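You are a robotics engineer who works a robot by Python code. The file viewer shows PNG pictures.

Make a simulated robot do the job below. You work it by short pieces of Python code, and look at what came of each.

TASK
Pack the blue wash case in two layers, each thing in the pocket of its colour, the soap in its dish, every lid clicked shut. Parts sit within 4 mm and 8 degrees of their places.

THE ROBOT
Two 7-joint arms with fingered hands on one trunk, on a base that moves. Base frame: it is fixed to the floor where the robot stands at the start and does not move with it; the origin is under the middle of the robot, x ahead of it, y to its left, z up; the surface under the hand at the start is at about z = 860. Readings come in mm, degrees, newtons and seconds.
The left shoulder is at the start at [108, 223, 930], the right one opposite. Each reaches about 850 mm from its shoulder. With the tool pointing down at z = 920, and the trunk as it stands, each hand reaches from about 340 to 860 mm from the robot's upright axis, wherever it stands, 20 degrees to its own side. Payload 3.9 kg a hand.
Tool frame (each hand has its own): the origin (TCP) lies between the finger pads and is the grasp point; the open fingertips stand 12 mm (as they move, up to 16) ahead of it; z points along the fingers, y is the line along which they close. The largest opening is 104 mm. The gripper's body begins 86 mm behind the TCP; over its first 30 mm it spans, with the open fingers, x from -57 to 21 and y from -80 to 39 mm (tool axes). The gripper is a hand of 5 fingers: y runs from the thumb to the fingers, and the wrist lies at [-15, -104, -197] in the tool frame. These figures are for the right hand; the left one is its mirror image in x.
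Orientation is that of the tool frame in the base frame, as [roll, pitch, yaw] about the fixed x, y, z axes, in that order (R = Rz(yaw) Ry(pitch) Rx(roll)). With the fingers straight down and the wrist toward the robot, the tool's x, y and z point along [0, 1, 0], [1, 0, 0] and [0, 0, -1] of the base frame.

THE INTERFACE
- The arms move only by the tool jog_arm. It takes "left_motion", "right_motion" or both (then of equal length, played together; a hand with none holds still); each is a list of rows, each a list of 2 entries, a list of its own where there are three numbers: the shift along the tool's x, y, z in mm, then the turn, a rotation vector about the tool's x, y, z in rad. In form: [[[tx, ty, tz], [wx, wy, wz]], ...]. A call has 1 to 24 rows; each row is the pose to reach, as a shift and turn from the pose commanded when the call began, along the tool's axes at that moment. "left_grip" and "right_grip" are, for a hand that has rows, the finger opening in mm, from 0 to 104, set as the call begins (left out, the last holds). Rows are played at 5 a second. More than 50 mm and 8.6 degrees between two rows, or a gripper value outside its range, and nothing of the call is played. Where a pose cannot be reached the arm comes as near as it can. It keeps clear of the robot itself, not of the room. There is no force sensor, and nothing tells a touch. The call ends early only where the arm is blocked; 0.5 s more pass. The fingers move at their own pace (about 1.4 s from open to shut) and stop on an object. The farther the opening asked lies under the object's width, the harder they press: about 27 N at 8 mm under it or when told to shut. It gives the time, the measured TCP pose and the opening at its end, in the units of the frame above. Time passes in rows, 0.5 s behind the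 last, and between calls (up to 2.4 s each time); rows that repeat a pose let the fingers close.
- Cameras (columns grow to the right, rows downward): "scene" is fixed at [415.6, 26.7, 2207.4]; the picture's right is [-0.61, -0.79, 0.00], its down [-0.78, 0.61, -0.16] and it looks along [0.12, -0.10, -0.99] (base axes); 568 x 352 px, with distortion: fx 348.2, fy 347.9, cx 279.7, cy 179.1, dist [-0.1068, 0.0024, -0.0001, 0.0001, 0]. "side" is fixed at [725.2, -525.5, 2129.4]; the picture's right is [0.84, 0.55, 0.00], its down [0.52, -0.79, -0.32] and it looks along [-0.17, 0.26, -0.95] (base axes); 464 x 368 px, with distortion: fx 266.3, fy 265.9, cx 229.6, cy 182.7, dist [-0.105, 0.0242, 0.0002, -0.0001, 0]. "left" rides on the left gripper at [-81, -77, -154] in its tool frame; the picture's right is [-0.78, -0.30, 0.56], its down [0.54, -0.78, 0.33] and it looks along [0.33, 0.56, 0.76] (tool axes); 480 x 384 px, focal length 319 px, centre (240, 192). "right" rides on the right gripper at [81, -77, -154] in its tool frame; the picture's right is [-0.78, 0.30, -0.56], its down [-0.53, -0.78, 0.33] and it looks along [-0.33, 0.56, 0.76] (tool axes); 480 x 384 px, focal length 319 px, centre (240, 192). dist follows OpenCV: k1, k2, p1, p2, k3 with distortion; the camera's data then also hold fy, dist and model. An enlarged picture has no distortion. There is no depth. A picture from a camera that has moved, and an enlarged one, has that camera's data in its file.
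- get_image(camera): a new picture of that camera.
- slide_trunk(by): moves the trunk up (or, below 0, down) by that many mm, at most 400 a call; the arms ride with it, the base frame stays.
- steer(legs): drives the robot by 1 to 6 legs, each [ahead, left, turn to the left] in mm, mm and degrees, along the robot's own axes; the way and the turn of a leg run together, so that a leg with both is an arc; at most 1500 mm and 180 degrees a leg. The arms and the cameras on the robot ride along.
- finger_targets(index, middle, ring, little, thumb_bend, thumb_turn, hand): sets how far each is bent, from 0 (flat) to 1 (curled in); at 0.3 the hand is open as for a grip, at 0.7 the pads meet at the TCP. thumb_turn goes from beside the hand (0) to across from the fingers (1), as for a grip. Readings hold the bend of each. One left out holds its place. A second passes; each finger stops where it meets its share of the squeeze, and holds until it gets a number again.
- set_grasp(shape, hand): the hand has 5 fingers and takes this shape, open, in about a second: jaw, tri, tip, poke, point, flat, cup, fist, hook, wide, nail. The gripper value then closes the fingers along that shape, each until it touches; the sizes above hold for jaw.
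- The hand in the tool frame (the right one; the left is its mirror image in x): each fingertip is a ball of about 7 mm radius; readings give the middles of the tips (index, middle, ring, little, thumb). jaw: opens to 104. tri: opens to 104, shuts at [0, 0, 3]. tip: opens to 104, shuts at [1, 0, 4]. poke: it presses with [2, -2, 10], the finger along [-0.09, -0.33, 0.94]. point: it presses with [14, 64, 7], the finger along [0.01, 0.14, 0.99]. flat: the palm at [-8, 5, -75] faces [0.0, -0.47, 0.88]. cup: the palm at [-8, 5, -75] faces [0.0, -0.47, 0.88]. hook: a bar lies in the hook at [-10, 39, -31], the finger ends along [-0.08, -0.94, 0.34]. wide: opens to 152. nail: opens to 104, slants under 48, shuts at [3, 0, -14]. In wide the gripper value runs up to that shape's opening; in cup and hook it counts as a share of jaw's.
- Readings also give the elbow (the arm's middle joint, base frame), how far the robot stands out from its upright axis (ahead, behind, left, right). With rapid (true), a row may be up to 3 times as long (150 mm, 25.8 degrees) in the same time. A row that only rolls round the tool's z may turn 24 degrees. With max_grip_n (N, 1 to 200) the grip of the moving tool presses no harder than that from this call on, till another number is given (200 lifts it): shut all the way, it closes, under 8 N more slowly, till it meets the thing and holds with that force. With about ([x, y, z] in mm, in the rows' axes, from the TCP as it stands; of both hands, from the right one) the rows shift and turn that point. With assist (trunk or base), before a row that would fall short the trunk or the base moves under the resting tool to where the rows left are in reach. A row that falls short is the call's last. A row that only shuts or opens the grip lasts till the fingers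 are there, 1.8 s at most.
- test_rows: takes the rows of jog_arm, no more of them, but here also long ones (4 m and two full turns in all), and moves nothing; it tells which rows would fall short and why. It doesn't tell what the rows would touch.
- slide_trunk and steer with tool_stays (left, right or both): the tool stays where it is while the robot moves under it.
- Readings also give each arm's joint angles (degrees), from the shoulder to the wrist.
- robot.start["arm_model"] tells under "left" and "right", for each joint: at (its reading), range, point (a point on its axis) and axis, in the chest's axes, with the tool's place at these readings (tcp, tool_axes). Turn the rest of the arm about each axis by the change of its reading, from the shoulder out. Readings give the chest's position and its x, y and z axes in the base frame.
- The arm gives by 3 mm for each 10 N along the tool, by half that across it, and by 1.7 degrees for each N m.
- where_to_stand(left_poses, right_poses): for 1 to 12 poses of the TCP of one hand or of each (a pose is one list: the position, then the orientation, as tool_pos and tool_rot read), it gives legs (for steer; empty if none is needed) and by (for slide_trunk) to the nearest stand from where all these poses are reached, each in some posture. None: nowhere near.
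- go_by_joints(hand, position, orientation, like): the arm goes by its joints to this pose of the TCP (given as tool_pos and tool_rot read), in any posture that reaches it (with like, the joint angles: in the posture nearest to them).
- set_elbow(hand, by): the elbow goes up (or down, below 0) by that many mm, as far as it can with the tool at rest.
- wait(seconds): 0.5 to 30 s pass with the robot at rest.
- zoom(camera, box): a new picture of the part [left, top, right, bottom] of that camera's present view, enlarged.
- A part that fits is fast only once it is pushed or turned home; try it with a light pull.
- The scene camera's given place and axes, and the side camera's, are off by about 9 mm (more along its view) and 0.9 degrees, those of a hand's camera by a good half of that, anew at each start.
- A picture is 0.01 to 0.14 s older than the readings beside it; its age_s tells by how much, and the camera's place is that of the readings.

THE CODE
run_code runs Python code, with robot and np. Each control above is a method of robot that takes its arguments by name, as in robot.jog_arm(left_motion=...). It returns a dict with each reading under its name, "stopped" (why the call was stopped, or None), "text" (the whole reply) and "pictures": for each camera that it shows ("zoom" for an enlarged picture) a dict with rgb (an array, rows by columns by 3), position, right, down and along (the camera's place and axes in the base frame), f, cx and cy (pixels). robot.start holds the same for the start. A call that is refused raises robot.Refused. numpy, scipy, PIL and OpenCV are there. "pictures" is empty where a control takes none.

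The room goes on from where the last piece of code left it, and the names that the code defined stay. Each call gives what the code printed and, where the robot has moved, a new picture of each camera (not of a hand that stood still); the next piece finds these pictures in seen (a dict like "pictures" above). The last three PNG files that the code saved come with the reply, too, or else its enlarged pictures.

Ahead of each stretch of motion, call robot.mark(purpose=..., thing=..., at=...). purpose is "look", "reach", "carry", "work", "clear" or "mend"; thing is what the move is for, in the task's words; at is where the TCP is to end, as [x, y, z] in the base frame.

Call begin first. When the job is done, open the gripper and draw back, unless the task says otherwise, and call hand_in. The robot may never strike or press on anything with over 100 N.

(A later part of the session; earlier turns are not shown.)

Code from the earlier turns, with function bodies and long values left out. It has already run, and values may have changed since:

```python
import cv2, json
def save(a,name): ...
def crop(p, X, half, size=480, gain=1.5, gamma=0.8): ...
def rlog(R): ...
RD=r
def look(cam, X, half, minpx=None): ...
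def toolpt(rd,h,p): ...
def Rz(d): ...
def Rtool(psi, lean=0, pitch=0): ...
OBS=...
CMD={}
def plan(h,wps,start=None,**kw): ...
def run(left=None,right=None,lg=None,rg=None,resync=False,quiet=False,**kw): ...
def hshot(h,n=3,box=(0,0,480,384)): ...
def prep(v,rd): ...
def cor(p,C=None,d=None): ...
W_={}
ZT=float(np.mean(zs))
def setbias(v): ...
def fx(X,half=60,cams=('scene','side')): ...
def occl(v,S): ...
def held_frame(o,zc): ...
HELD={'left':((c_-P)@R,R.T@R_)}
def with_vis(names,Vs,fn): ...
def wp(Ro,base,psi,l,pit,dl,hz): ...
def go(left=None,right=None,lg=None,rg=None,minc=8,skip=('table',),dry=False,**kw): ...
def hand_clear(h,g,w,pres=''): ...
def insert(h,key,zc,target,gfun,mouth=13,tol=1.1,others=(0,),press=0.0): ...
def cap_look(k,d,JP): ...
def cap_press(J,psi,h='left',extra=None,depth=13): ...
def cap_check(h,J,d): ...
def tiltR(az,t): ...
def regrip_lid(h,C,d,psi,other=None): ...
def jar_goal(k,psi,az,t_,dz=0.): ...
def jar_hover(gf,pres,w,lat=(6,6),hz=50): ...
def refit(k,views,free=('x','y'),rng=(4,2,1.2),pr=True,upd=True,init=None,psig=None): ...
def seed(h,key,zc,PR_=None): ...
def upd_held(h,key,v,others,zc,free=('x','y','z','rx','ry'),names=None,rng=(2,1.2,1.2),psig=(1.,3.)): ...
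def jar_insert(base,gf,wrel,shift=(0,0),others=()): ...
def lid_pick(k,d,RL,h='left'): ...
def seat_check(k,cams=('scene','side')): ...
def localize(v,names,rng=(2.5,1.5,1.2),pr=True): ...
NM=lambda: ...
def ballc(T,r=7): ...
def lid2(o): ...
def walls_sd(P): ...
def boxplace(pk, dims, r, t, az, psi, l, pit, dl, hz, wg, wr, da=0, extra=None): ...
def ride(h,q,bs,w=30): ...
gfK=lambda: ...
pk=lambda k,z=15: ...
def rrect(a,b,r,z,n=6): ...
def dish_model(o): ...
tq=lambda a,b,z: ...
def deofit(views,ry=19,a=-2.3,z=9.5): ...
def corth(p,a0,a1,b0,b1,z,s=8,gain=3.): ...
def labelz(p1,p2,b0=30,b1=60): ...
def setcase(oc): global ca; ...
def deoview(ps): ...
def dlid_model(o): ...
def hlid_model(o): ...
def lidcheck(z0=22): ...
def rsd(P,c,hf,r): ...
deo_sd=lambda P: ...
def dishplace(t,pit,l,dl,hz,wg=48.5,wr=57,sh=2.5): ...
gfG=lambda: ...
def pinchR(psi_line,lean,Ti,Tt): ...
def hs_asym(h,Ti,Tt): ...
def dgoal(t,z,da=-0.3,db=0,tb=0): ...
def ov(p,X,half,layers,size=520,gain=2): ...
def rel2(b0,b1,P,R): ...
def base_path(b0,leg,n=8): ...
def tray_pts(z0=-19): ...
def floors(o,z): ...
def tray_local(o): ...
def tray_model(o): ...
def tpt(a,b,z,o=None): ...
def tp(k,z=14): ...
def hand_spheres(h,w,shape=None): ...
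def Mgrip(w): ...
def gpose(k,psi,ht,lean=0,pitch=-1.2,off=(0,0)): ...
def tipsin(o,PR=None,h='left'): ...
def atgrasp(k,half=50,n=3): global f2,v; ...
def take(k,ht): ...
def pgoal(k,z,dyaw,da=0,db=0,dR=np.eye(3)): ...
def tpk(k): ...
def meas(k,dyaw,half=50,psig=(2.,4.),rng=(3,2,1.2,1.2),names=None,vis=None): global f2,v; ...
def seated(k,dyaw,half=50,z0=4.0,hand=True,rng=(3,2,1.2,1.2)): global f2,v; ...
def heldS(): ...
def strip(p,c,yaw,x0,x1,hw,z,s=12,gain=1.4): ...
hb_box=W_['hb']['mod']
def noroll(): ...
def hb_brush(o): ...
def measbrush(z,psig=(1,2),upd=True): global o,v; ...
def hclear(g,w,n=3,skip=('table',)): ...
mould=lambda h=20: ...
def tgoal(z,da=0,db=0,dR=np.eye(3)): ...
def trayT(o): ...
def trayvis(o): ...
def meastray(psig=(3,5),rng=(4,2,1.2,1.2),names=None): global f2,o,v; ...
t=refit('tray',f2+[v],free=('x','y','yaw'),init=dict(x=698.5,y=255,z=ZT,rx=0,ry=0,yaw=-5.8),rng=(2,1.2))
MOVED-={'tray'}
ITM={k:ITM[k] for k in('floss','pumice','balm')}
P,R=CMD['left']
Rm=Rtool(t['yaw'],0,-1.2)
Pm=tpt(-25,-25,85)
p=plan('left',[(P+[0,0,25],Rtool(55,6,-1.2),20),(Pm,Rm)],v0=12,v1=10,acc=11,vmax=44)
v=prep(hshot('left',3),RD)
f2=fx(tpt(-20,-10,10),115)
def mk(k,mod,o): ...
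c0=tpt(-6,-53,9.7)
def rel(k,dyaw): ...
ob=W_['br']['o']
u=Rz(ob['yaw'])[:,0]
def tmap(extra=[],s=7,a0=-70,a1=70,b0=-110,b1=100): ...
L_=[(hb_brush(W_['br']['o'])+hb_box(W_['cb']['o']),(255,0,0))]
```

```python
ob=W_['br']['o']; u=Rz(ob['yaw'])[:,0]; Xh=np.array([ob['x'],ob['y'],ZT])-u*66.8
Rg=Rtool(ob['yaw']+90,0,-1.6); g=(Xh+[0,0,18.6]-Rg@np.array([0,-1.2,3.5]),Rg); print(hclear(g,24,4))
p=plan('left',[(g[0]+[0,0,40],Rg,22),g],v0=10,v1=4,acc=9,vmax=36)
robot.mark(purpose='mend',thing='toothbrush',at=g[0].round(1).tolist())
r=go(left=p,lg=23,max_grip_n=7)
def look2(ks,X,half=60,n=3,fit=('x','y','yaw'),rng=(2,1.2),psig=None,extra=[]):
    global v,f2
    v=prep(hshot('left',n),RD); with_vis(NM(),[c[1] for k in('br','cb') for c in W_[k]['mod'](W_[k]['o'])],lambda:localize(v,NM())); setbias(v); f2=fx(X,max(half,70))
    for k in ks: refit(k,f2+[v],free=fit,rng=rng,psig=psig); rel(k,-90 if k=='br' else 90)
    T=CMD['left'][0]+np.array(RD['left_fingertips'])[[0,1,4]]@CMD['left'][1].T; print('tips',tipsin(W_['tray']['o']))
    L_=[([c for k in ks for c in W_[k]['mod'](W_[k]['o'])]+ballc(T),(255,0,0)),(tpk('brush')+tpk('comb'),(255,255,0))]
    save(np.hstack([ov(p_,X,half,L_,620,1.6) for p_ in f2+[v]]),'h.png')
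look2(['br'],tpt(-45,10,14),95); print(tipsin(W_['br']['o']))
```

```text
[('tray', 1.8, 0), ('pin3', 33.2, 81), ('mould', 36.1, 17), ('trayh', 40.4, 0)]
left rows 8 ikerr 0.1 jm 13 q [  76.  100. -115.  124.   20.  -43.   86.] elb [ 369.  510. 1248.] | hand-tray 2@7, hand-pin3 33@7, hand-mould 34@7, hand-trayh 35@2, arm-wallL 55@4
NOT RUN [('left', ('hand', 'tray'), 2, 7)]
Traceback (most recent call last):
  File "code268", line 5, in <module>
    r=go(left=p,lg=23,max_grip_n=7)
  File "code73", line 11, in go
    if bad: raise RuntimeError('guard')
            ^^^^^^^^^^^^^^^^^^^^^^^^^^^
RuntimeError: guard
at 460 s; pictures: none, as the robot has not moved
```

```python
def look2(ks,X,half=60,n=3,fit=('x','y','yaw'),rng=(2,1.2),psig=None,extra=[]):
    global v,f2
    v=prep(hshot('left',n),RD); with_vis(NM(),[c[1] for k in('br','cb') for c in W_[k]['mod'](W_[k]['o'])],lambda:localize(v,NM())); setbias(v); f2=fx(X,max(half,70))
    for k in ks: refit(k,f2+[v],free=fit,rng=rng,psig=psig); rel(k,-90 if k=='br' else 90)
    T=CMD['left'][0]+np.array(RD['left_fingertips'])[[0,1,4]]@CMD['left'][1].T; print('tips',tipsin(W_['tray']['o']))
    L_=[([c for k in ks for c in W_[k]['mod'](W_[k]['o'])]+ballc(T),(255,0,0)),(tpk('brush')+tpk('comb'),(255,255,0))]
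    save(np.hstack([ov(p_,X,half,L_,620,1.6) for p_ in f2+[v]]),'h.png')
r=go(left=p,lg=23,max_grip_n=7,skip=('table','tray'))
look2(['br'],tpt(-45,10,14),95); print(tipsin(W_['br']['o']))
```

```text
left rows 8 ikerr 0.1 jm 13 q [  76.  100. -115.  124.   20.  -43.   86.] elb [ 369.  510. 1248.] | hand-pin3 33@7, hand-mould 34@7, hand-trayh 35@2, arm-wallL 55@4, hand-nuts 67@7
t 462.5 left [653.8, 319.7, 884.1] err [ 1.2 -0.7  0.9] [-0.1 -0.  -0.7] w 24.5 q [  78.  100. -116.  124.   21.  -43.   85.] elb [ 369.  513. 1248.] chest z 1244.0
left loc ['paste', 'case', 'tray', 'bar1'] n 571 med 0.19 true [654.  320.4 883.1] -cmd [ 1.4 -0.  -0.1] [-0.1 -0.1 -0.7] -read [ 0.2  0.7 -1. ]
br {'x': 655.8, 'y': 253.5, 'yaw': -86.4} moved [0.1, -0.1, -0.0] n [137, 136, 139] med 0.31 inl 0.68
br in tray [-42.2  -5.8   9.5] [-0.1 -1.   9.4]
tips [[-31.4, 55.3, 18.0], [-33.8, 72.5, 19.5], [-69.0, 57.4, 18.3]]
[[-58.5, 20.8, 8.6], [-75.9, 21.2, 10.0], [-66.7, -16.0, 8.9]]
at 462 s; pictures: scene, left, side, h.png
```

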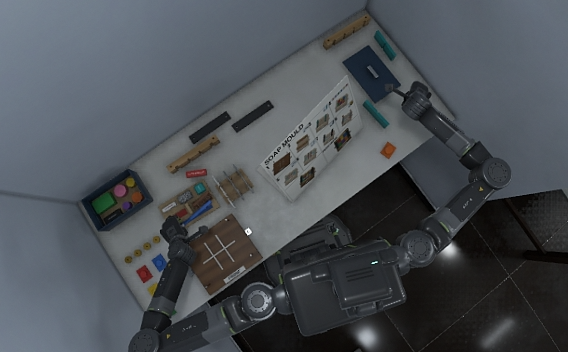

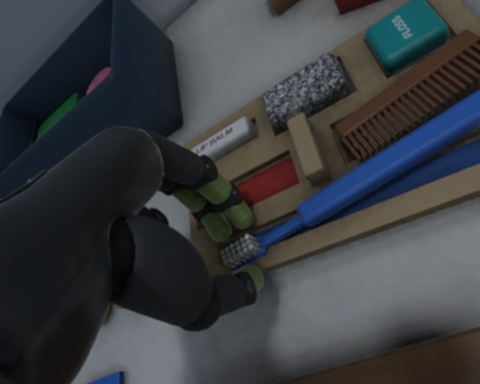

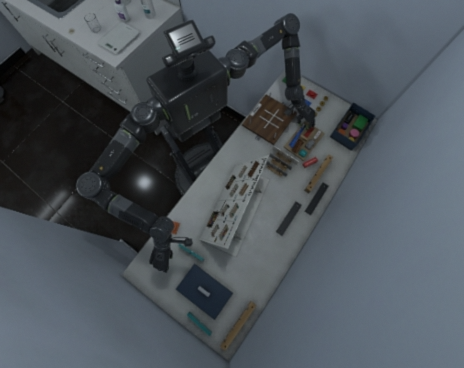

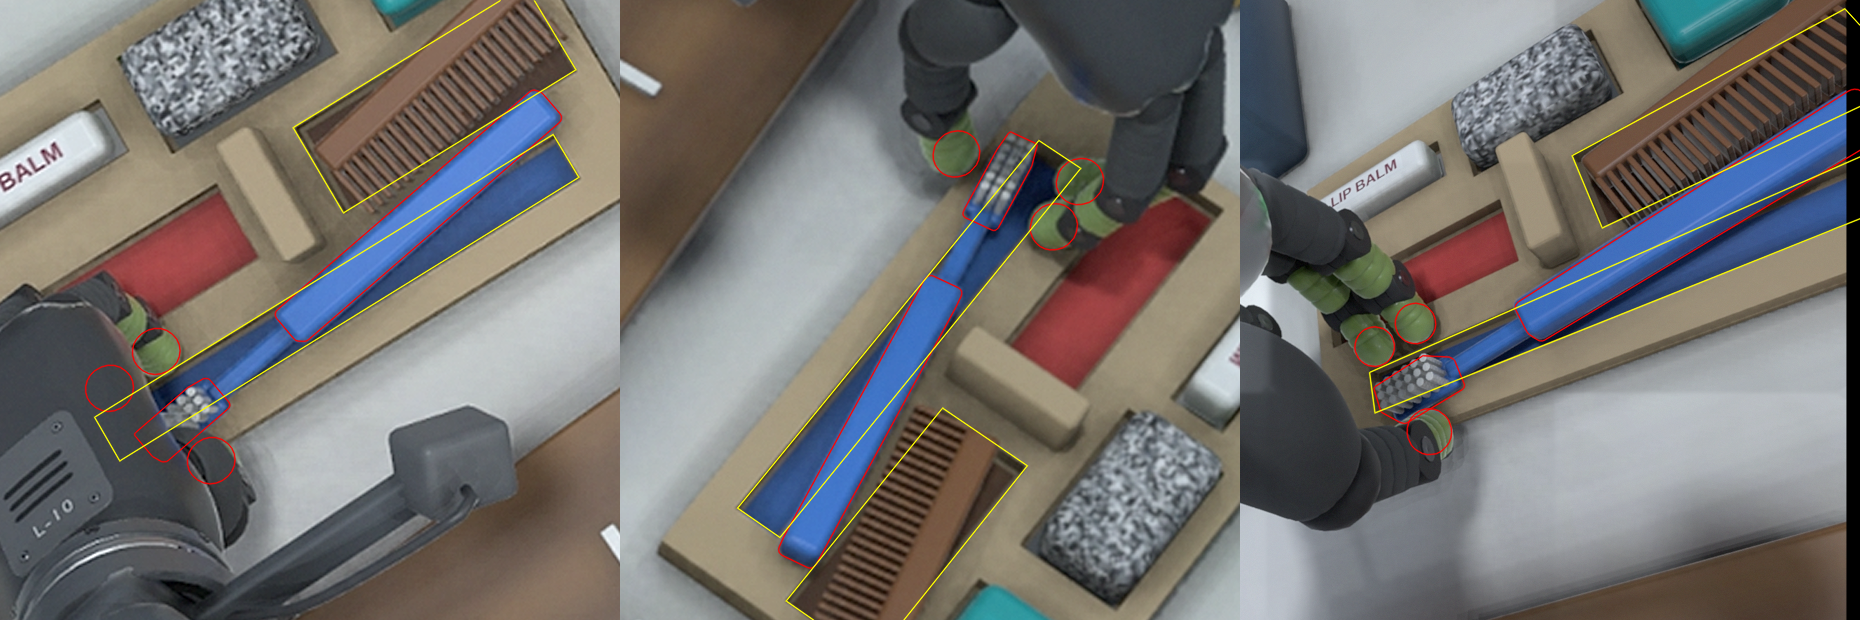

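```python
t=W_['tray']['o']; ea,eb=Rz(t['yaw'])[:,0],Rz(t['yaw'])[:,1]; P,R=CMD['left']; g=(P-ea*1.0-eb*.5+[0,0,.3],Rg)
r=run(left=[g,g,g],lg=0,max_grip_n=6); print(r['left_fingertips'])
look2(['br'],tpt(-45,10,14),95,rng=(4,2,1.2)); print(tipsin(W_['br']['o']))
Xh=toolpt(RD,'left',[0,0,5]); vz=prep(look('left',Xh,30),RD); fz=fx(Xh,30); save(np.hstack([crop(cor(p_),Xh,28,560,1.7)['rgb'] for p_ in fz+[vz]]),'h2.png')
```

```text
t 463.6 left [651.8, 319.9, 883.5] err [-1.2 -0.1  0.1] [-0.1 -0.2  0.1] w 6.9 q [  78.  100. -116.  124.   20.  -43.   86.] elb [ 369.  513. 1248.] chest z 1244.0
[[-9.0, 9.1, 4.3], [9.2, 8.8, 3.8], [25.0, -7.2, -55.7], [36.4, -8.1, -62.0], [0.5, -14.9, 3.0]]
left loc ['paste', 'case', 'tray', 'bar1'] n 555 med 0.20 true [652.9 320.4 883.1] -cmd [-0.1  0.5 -0.3] [-0.1 -0.2  0.1] -read [ 1.1  0.5 -0.4]
br {'x': 652.6, 'y': 253.4, 'yaw': -87.4} moved [-3.2, -0.1, -1.0] n [128, 124, 118] med 0.53 inl 0.49
br in tray [-45.3  -6.3   9.5] [-0.1 -1.   8.4]
tips [[-41.4, 53.1, 18.0], [-44.7, 71.0, 18.5], [-66.6, 58.5, 18.6]]
[[-58.1, 12.7, 8.6], [-76.3, 12.1, 9.1], [-67.2, -11.5, 9.1]]
at 464 s; pictures: scene, left, side, h.png, h2.png
```

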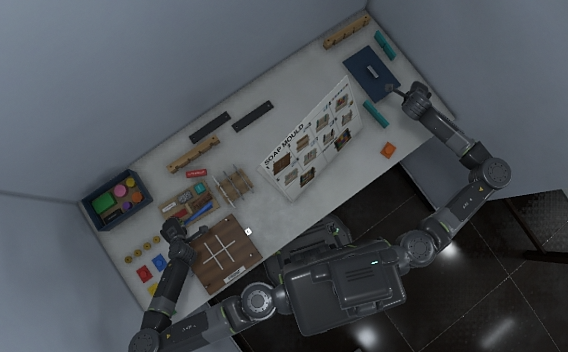

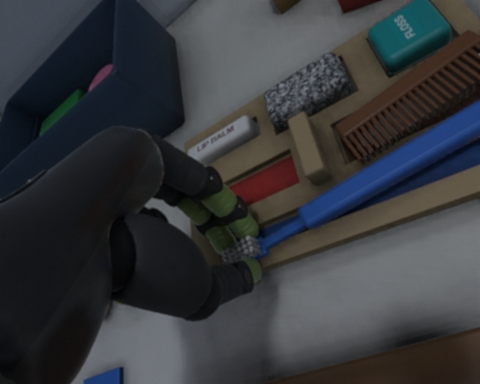

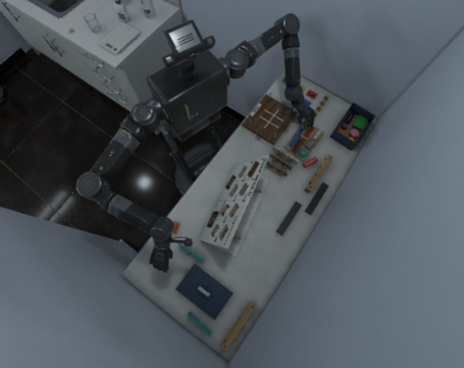

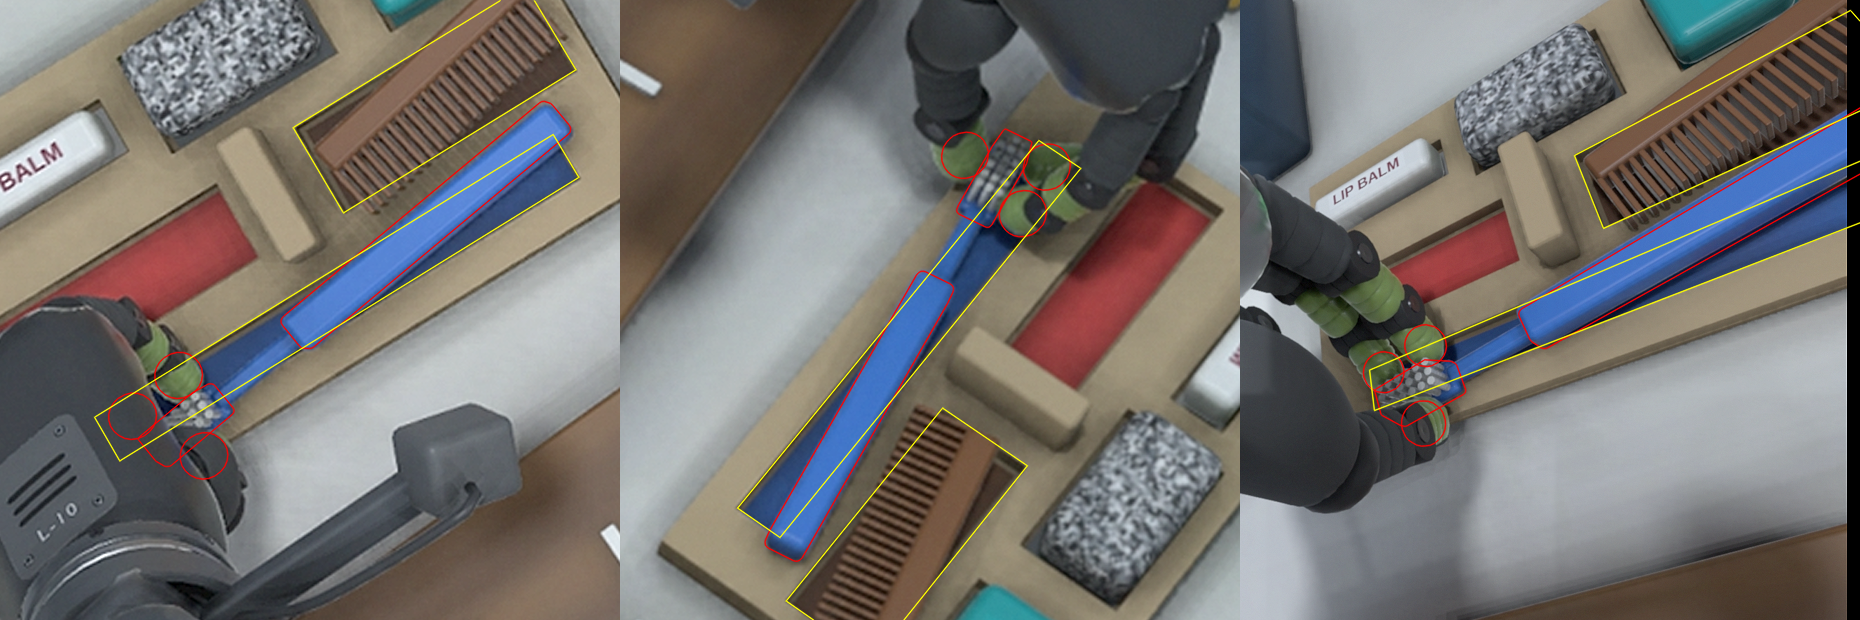

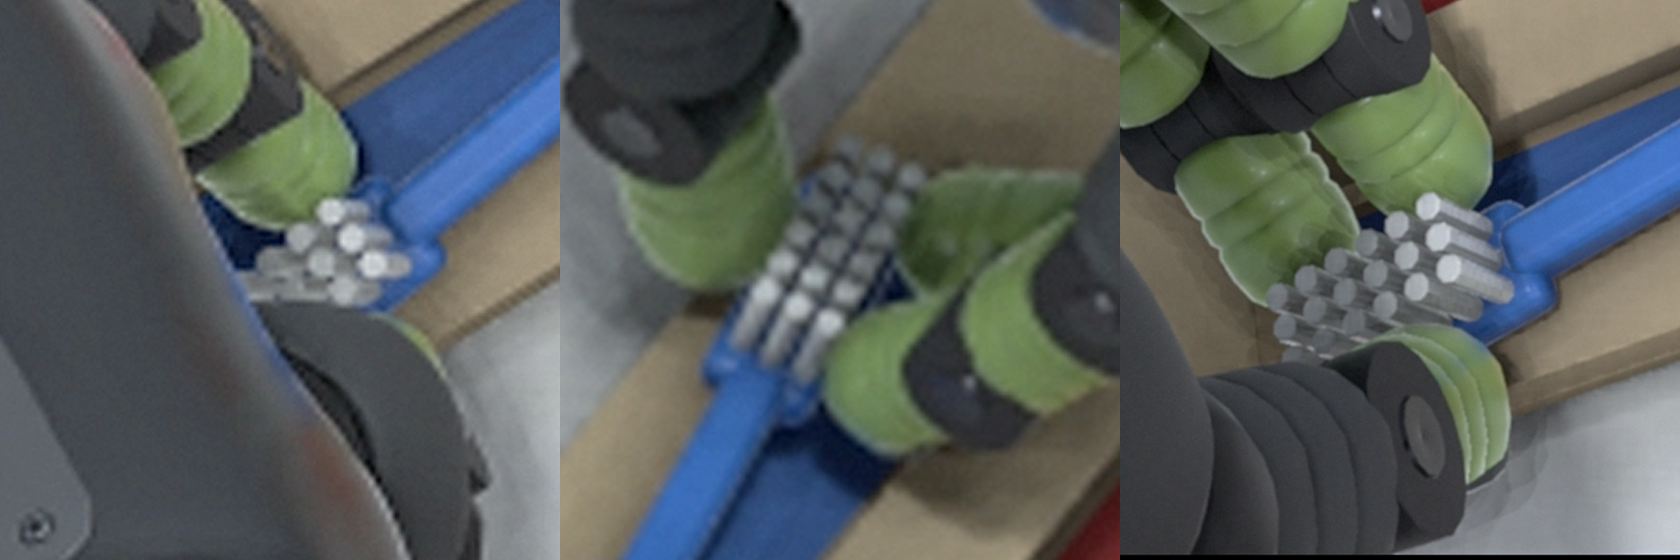

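```python
o=refit('br',f2+[v],free=('x','y','z','rx','ry','yaw'),rng=(2,1.2,1.2),psig=(2,3)); rel('br',-90)
W_['hb']['mod']=hb_brush; W_['hb']['o'].update(o); W_['hb']['o'].update(a=159.4,b=12.2,h=10.3); noroll(); print(HELD['left'][0])
ge=pgoal('brush',10.6,-90); P,R=CMD['left']; print((ge[0]-P).round(1),np.degrees(rlog(ge[1]@R.T)).round(1))
p=plan('left',[(P+eb*6+ea*2+[0,0,1.5],R@cv2.Rodrigues(rlog(R.T@ge[1])*.15)[0],4),ge],v0=4,v1=5,acc=4,vmax=14)
r=run(left=p); print(r['left_fingertips']); measbrush(10,psig=(3,4)); W_['br']['o'].update({k:W_['hb']['o'][k] for k in('x','y','z','rx','ry','yaw')})
```

```text
br {'x': 652.4, 'y': 252.9, 'z': 872.6, 'rx': 0.2, 'ry': -3.1, 'yaw': -87.1} moved [-0.2, -0.5, 2.1, 0.4, -2.1, 0.3] n [111, 123, 131] med 0.28 inl 0.72
br in tray [-45.2  -6.7  11.5] [ 0.3 -3.   8.7]
[-67.3  -5.2  10.5]
[11.6  7.5 -1. ] [-0.1  0.  -8.7]
t 465.3 left [663.1, 326.2, 882.6] err [-1.4 -1.8  0.5] [0.  0.1 0.2] w 5.9 q [  75.  101. -113.  120.   26.  -33.   73.] elb [ 361.  508. 1250.] chest z 1244.0
[[-9.3, 6.6, 3.8], [8.7, 9.2, 3.0], [25.6, -4.7, -66.0], [36.5, -6.3, -71.4], [-0.3, -13.4, 3.6]]
left loc ['paste', 'case', 'nut0', 'nut1', 'tray', 'bar1'] n 709 med 0.21 true [663.3 327.5 883. ] -cmd [-1.2 -0.5  0.9] [-0.   0.1  0.3] -read [0.2 1.3 0.4]
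hb {'x': 655.0, 'y': 262.6, 'z': 865.2, 'rx': 2.5, 'ry': 3.9, 'yaw': -95.6} moved [2.0, 1.9, -7.4, 2.5, 3.8, -0.1] n [41, 41, 60, 79, 23, 57] med 0.21 inl 0.75
[0.5 1.8 4.2] [2.1 4.2 0.2] [[-35.5, 59.3, 18.3], [-33.2, 77.4, 19.1], [-55.6, 67.9, 17.9]]
at 465 s; pictures: scene, left, side, h.png
```

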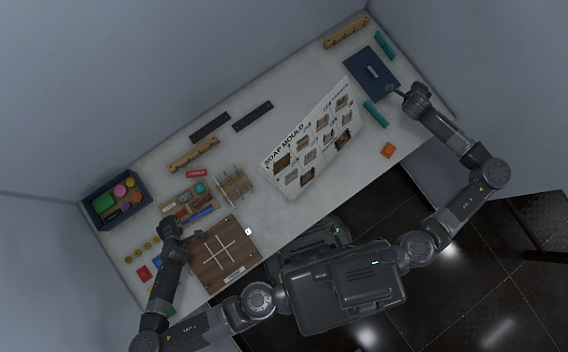

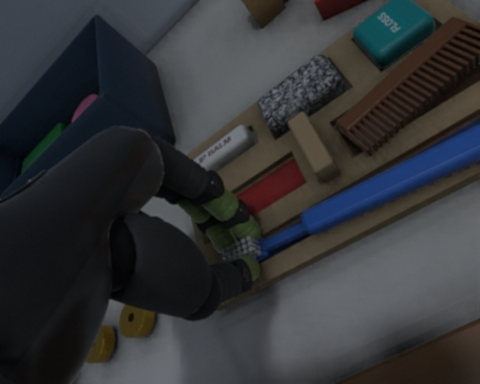

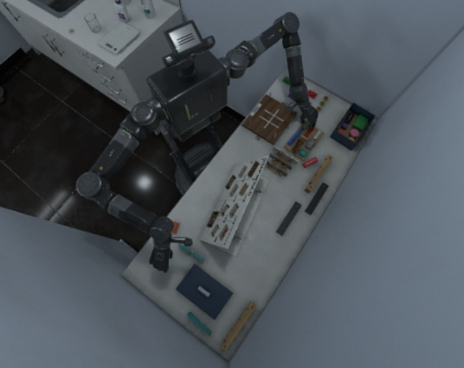

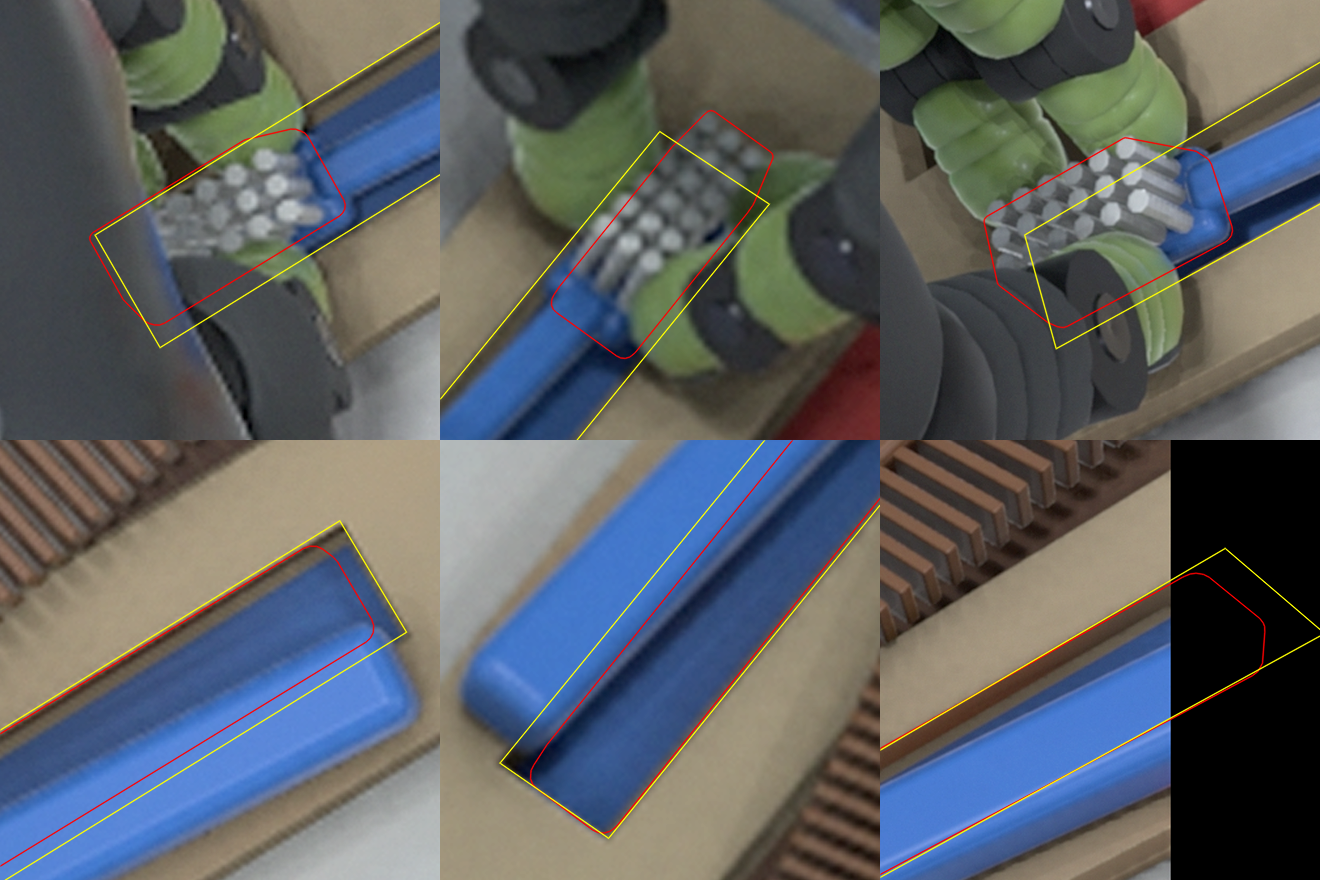

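```python
c0=tpt(-45.1-4.4,2.0,11.5); W_['br']['o'].update(x=c0[0],y=c0[1],z=c0[2],rx=0,ry=0,yaw=t['yaw']-90-3.8)
look2(['br'],tpt(-45,5,14),95,fit=('x','y','z','rx','ry','yaw'),rng=(2,1.2,1.2),psig=(2,3))
```

```text
left loc ['paste', 'case', 'nut0', 'nut1', 'tray', 'bar1'] n 653 med 0.20 true [663.2 327.4 883.1] -cmd [-0.1 -0.   0.2] [-0. -0. -0.] -read [0.1 1.2 0.5]
br {'x': 648.4, 'y': 261.7, 'z': 871.7, 'rx': 0.0, 'ry': 1.2, 'yaw': -100.2} moved [-1.0, -0.3, -0.8, 0.0, 1.2, -0.6] n [129, 128, 122] med 0.28 inl 0.80
br in tray [-50.6   1.6  10.7] [-0.1  1.2 -4.4]
tips [[-35.5, 59.3, 18.5], [-33.3, 77.4, 19.3], [-55.7, 67.9, 18.1]]
at 465 s; pictures: h.png
```

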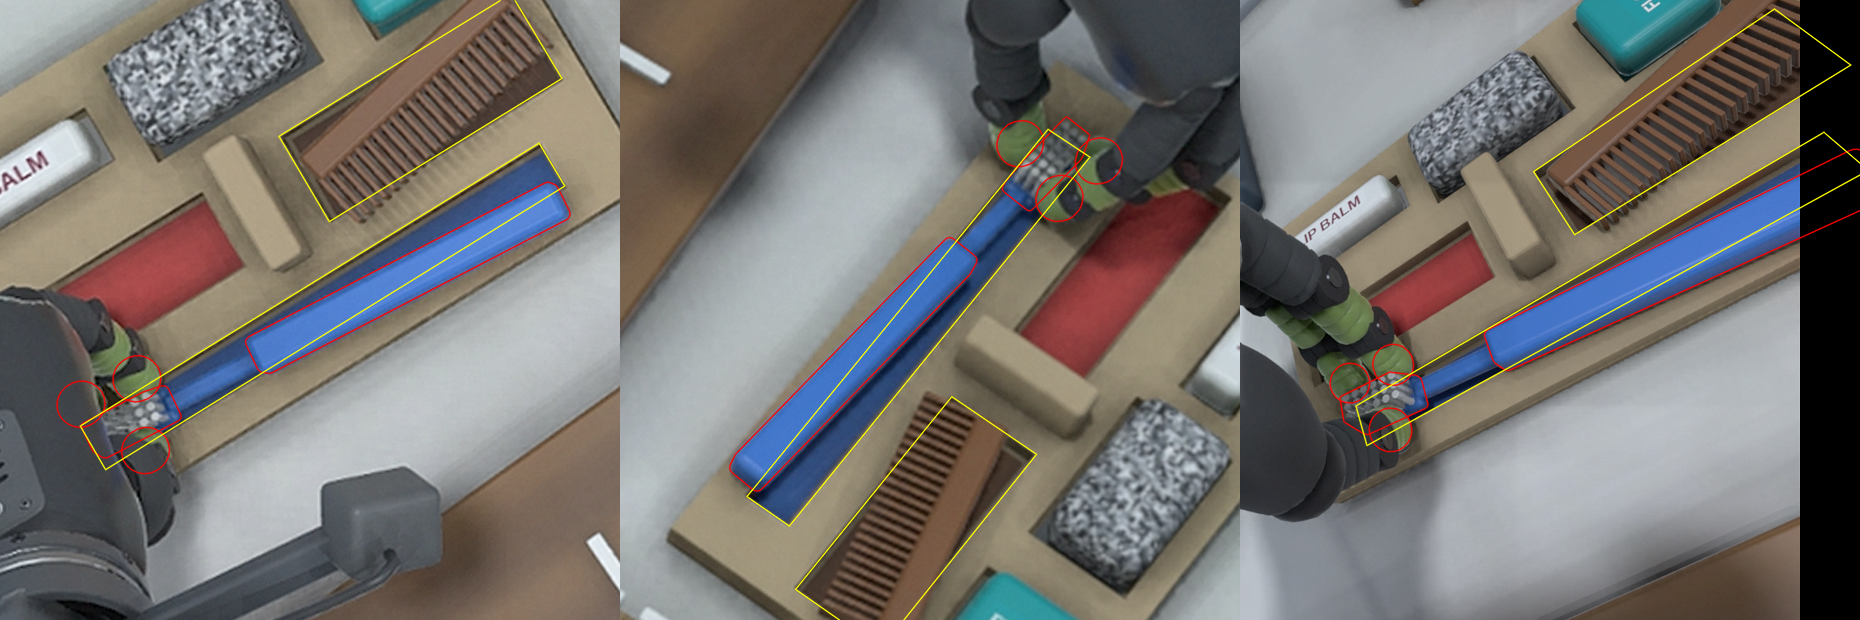

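```python
W_['hb']['o'].update(W_['br']['o']); noroll()
ge=pgoal('brush',10.3,-90); P,R=CMD['left']; print((ge[0]-P).round(1),np.degrees(rlog(ge[1]@R.T)).round(1))
r=run(left=plan('left',[ge],v0=6,v1=6,acc=4)); print(r['left_fingertips'])
c0=tpt(-45.1,1.7,10.3); W_['br']['o'].update(x=c0[0],y=c0[1],z=c0[2],rx=0,ry=0,yaw=t['yaw']-90)
look2(['br'],tpt(-45,5,14),95,fit=('x','y','z','rx','ry','yaw'),rng=(1.5,1.2,1.2),psig=(1.5,2))
Xt=tpt(-45.1,-66,14); save(np.hstack([ov(p_,Xt,26,[(hb_brush(W_['br']['o']),(255,0,0))],480,1.6) for p_ in fx(Xt,30)]),'h2.png')
```

```text
[ 0.3  0.5 -0.1] [ 0.2 -0.   4.4]
t 466.3 left [663.3, 327.6, 882.8] err [-0.2 -0.3 -0.2] [0.1 0.1 0. ] w 4.9 q [  76.  100. -114.  121.   24.  -38.   79.] elb [ 365.  511. 1246.] chest z 1244.0
[[-9.3, 6.6, 3.8], [8.4, 9.2, 4.2], [25.1, -3.8, -64.6], [36.5, -6.3, -71.4], [-0.3, -13.4, 3.6]]
left loc ['paste', 'case', 'nut0', 'nut1', 'tray', 'bar1'] n 621 med 0.20 true [664.  328.6 883.2] -cmd [0.5 0.7 0.2] [ 0.2 -0.  -0.1] -read [0.7 1.  0.4]
br {'x': 653.3, 'y': 261.5, 'z': 870.6, 'rx': 4.6, 'ry': 0.8, 'yaw': -94.6} moved [-0.5, 0.2, -0.7, 4.6, 0.8, 1.2] n [89, 91, 91] med 0.33 inl 0.58
br in tray [-45.8   2.5   9.6] [4.5 1.2 1.2]
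tips [[-34.3, 61.1, 18.5], [-33.3, 79.0, 18.2], [-55.0, 68.2, 18.1]]
at 466 s; pictures: scene, left, side, h.png, h2.png
```

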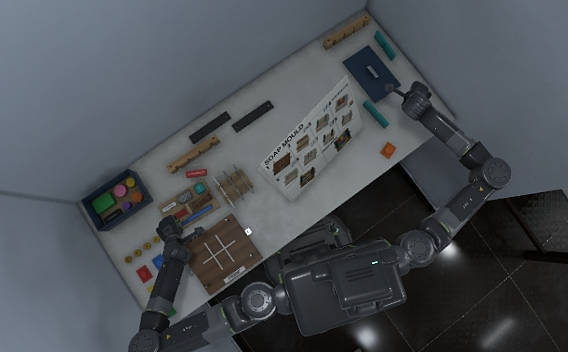

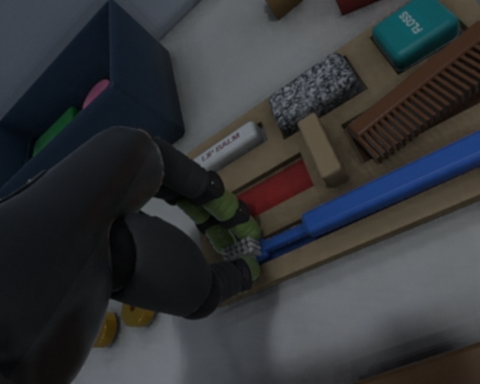

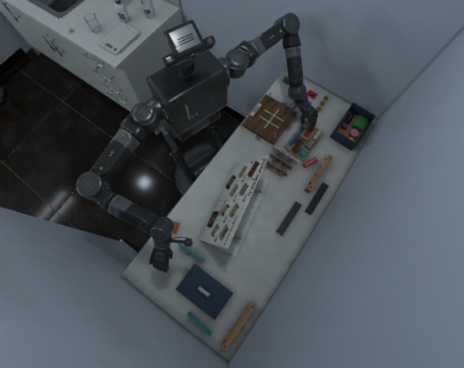

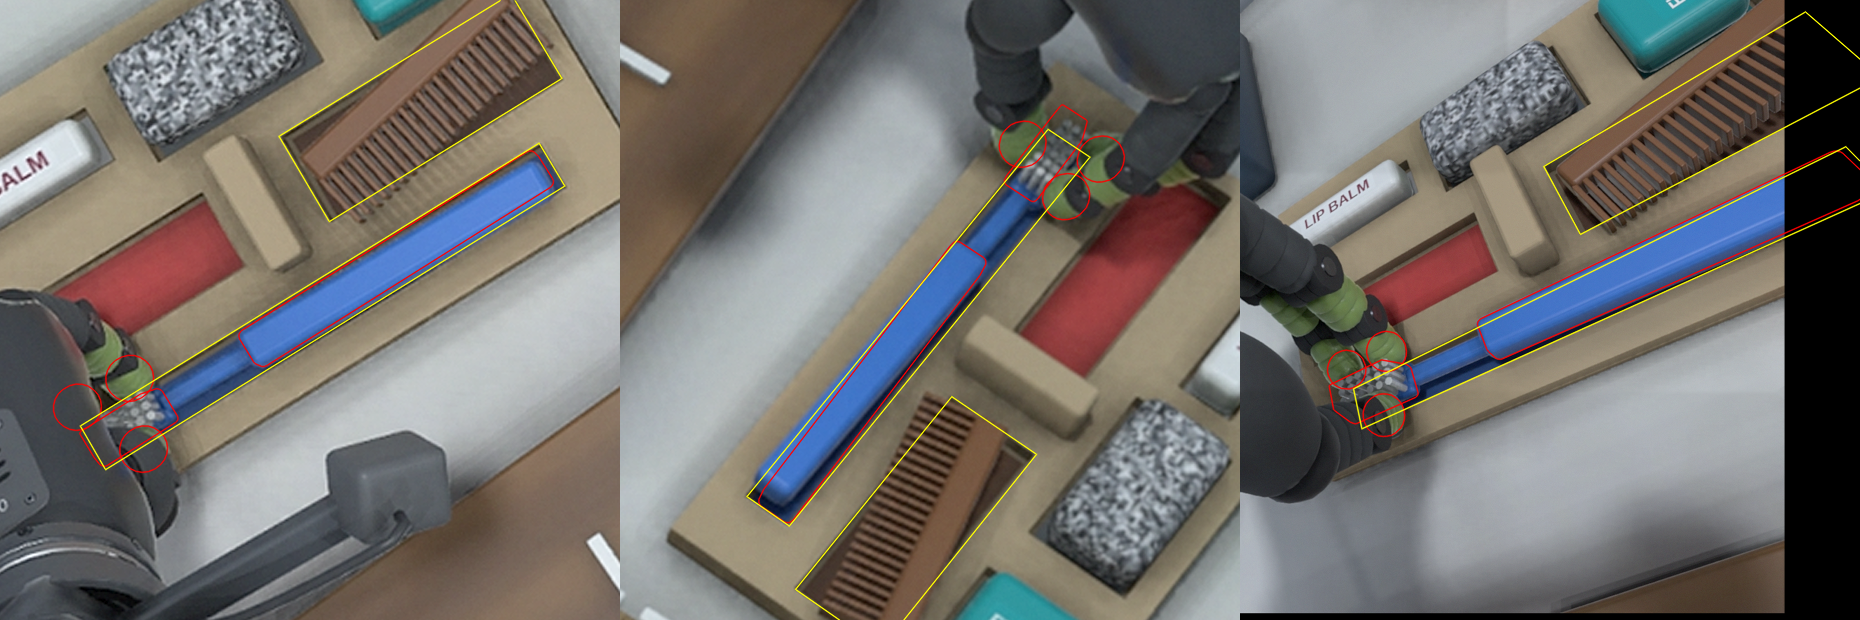

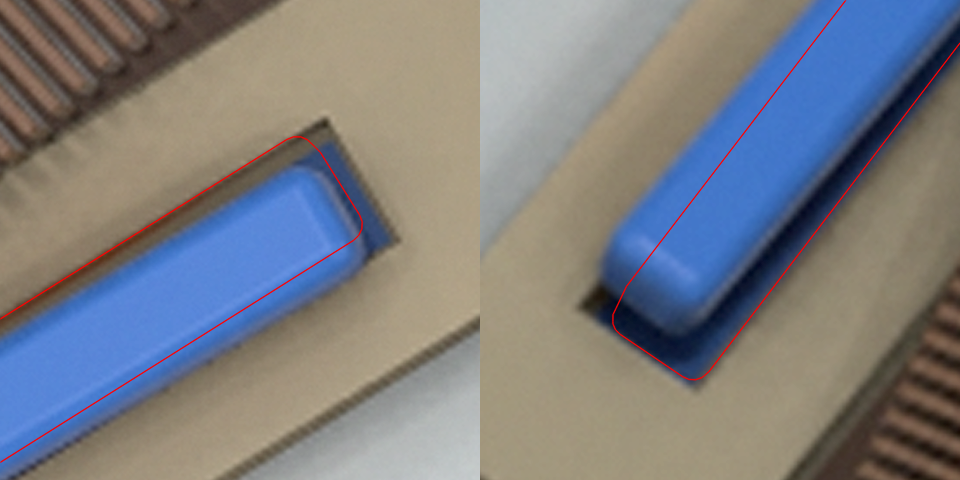

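```python
c0=tpt(-45.1-1.4,2.3,10.6); W_['br']['o'].update(x=c0[0],y=c0[1],z=c0[2],rx=0,ry=0,yaw=t['yaw']-90-1.2)
refit('br',f2+[v],free=('x','y','yaw'),rng=(1.2,1.2),psig=(1,.6)); a_,e_=rel('br',-90)
W_['hb']['o'].update(W_['br']['o']); noroll()
ge=pgoal('brush',10.2,-89.85); P,R=CMD['left']; print((ge[0]-P).round(1),np.degrees(rlog(ge[1]@R.T)).round(1))
if -2<e_[2]<-.4:
    r=run(left=[ge,ge]); print(r['left_fingertips'])
    Xt=tpt(-45.1,-66,14); Xh=tpt(-45.1,66,14); save(np.vstack([np.hstack([ov(p_,X_,26,[(tpk('brush'),(255,255,0))],440,1.6) for p_ in fx(X_,30)]) for X_ in(Xt,Xh)]),'h.png')
```

```text
br {'x': 652.6, 'y': 262.1, 'yaw': -97.1} moved [0.1, 0.1, -0.1] n [133, 128, 111] med 0.30 inl 0.78
br in tray [-46.4   2.4  10.6] [ 0.   0.  -1.3]
[-0.5 -0.5 -0.4] [ 0.  -0.   1.4]
t 466.7 left [663.6, 327.4, 882.8] err [ 0.1 -0.7  0. ] [0.1 0.  0.1] w 4.7 q [  76.  100. -114.  121.   23.  -39.   81.] elb [ 369.  508. 1249.] chest z 1244.0
[[-9.3, 6.6, 3.8], [8.4, 9.2, 4.2], [25.1, -3.8, -64.6], [36.5, -6.3, -71.4], [-0.3, -13.4, 3.6]]
at 467 s; pictures: scene, side, h.png
```

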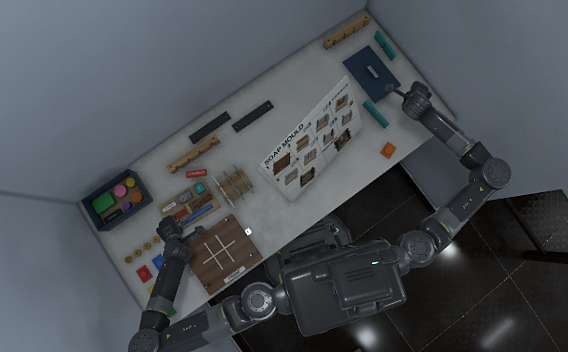

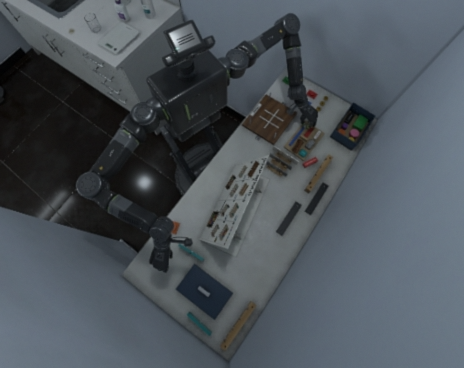

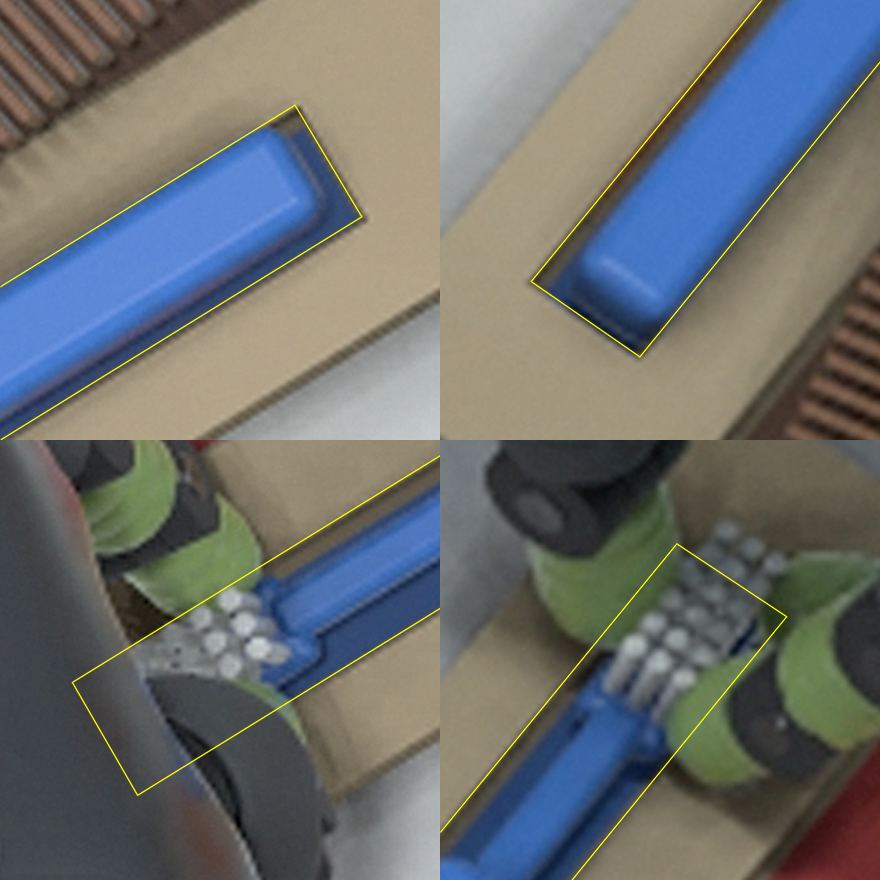

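```python
P,R=CMD['left']; r=run(left=[(P-eb*1.2,R)])
P,R=CMD['left']; r=run(left=[(P,R),(P+[0,0,.5],R)],lg=20); print(r['left_fingertips'])
c0=tpt(-45.1,1.7,4); W_['br']['o'].update(x=c0[0],y=c0[1],z=c0[2],rx=0,ry=0,yaw=t['yaw']-90); W_['br']['vis']=lambda o:(lambda p,X,ci:X[:,2]>ZT+10)
look2(['br'],tpt(-45,5,14),95,fit=('x','y','z','rx','ry','yaw'),rng=(1.5,1.2,1.2),psig=(1.5,2))
vz=prep(look('left',Xh,30),RD); vz['d']=v['d'].copy(); save(np.hstack([crop(cor(p_),Xh,26,520,1.7)['rgb'] for p_ in fx(Xh,30)+[vz]]),'h2.png')
```

```text
t 467.4 left [664.0, 328.2, 883.3] err [0.6 1.3 0.5] [0.1 0.  0.1] w 4.1 q [  76.  100. -114.  121.   23.  -40.   81.] elb [ 369.  508. 1249.] chest z 1244.0
t 469.8 left [664.2, 325.4, 883.0] err [ 0.8 -1.5 -0.3] [0.1 0.  0.1] w 19.7 q [  76.  100. -114.  121.   23.  -40.   81.] elb [ 368.  510. 1246.] chest z 1244.0
[[-9.2, 17.0, 4.2], [9.2, 16.7, 4.1], [25.1, -7.0, -54.1], [35.6, -7.6, -62.1], [0.4, -17.3, 3.5]]
left loc ['paste', 'case', 'nut0', 'nut1', 'tray', 'bar1'] n 560 med 0.20 true [664.7 326.3 882.9] -cmd [ 1.3 -0.6 -0.4] [0. 0. 0.] -read [ 0.5  0.9 -0.1]
br {'x': 654.5, 'y': 260.0, 'z': 866.4, 'rx': -0.7, 'ry': 0.5, 'yaw': -96.2} moved [0.8, -1.3, 1.3, -0.7, 0.5, -0.4] n [67, 73, 72] med 0.11 inl 0.91
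br in tray [-44.3   0.4   5.3] [-0.8  0.4 -0.4]
tips [[-22.8, 60.4, 18.1], [-25.3, 78.7, 18.2], [-58.0, 65.9, 17.8]]
at 470 s; pictures: scene, left, side, h.png, h2.png
```

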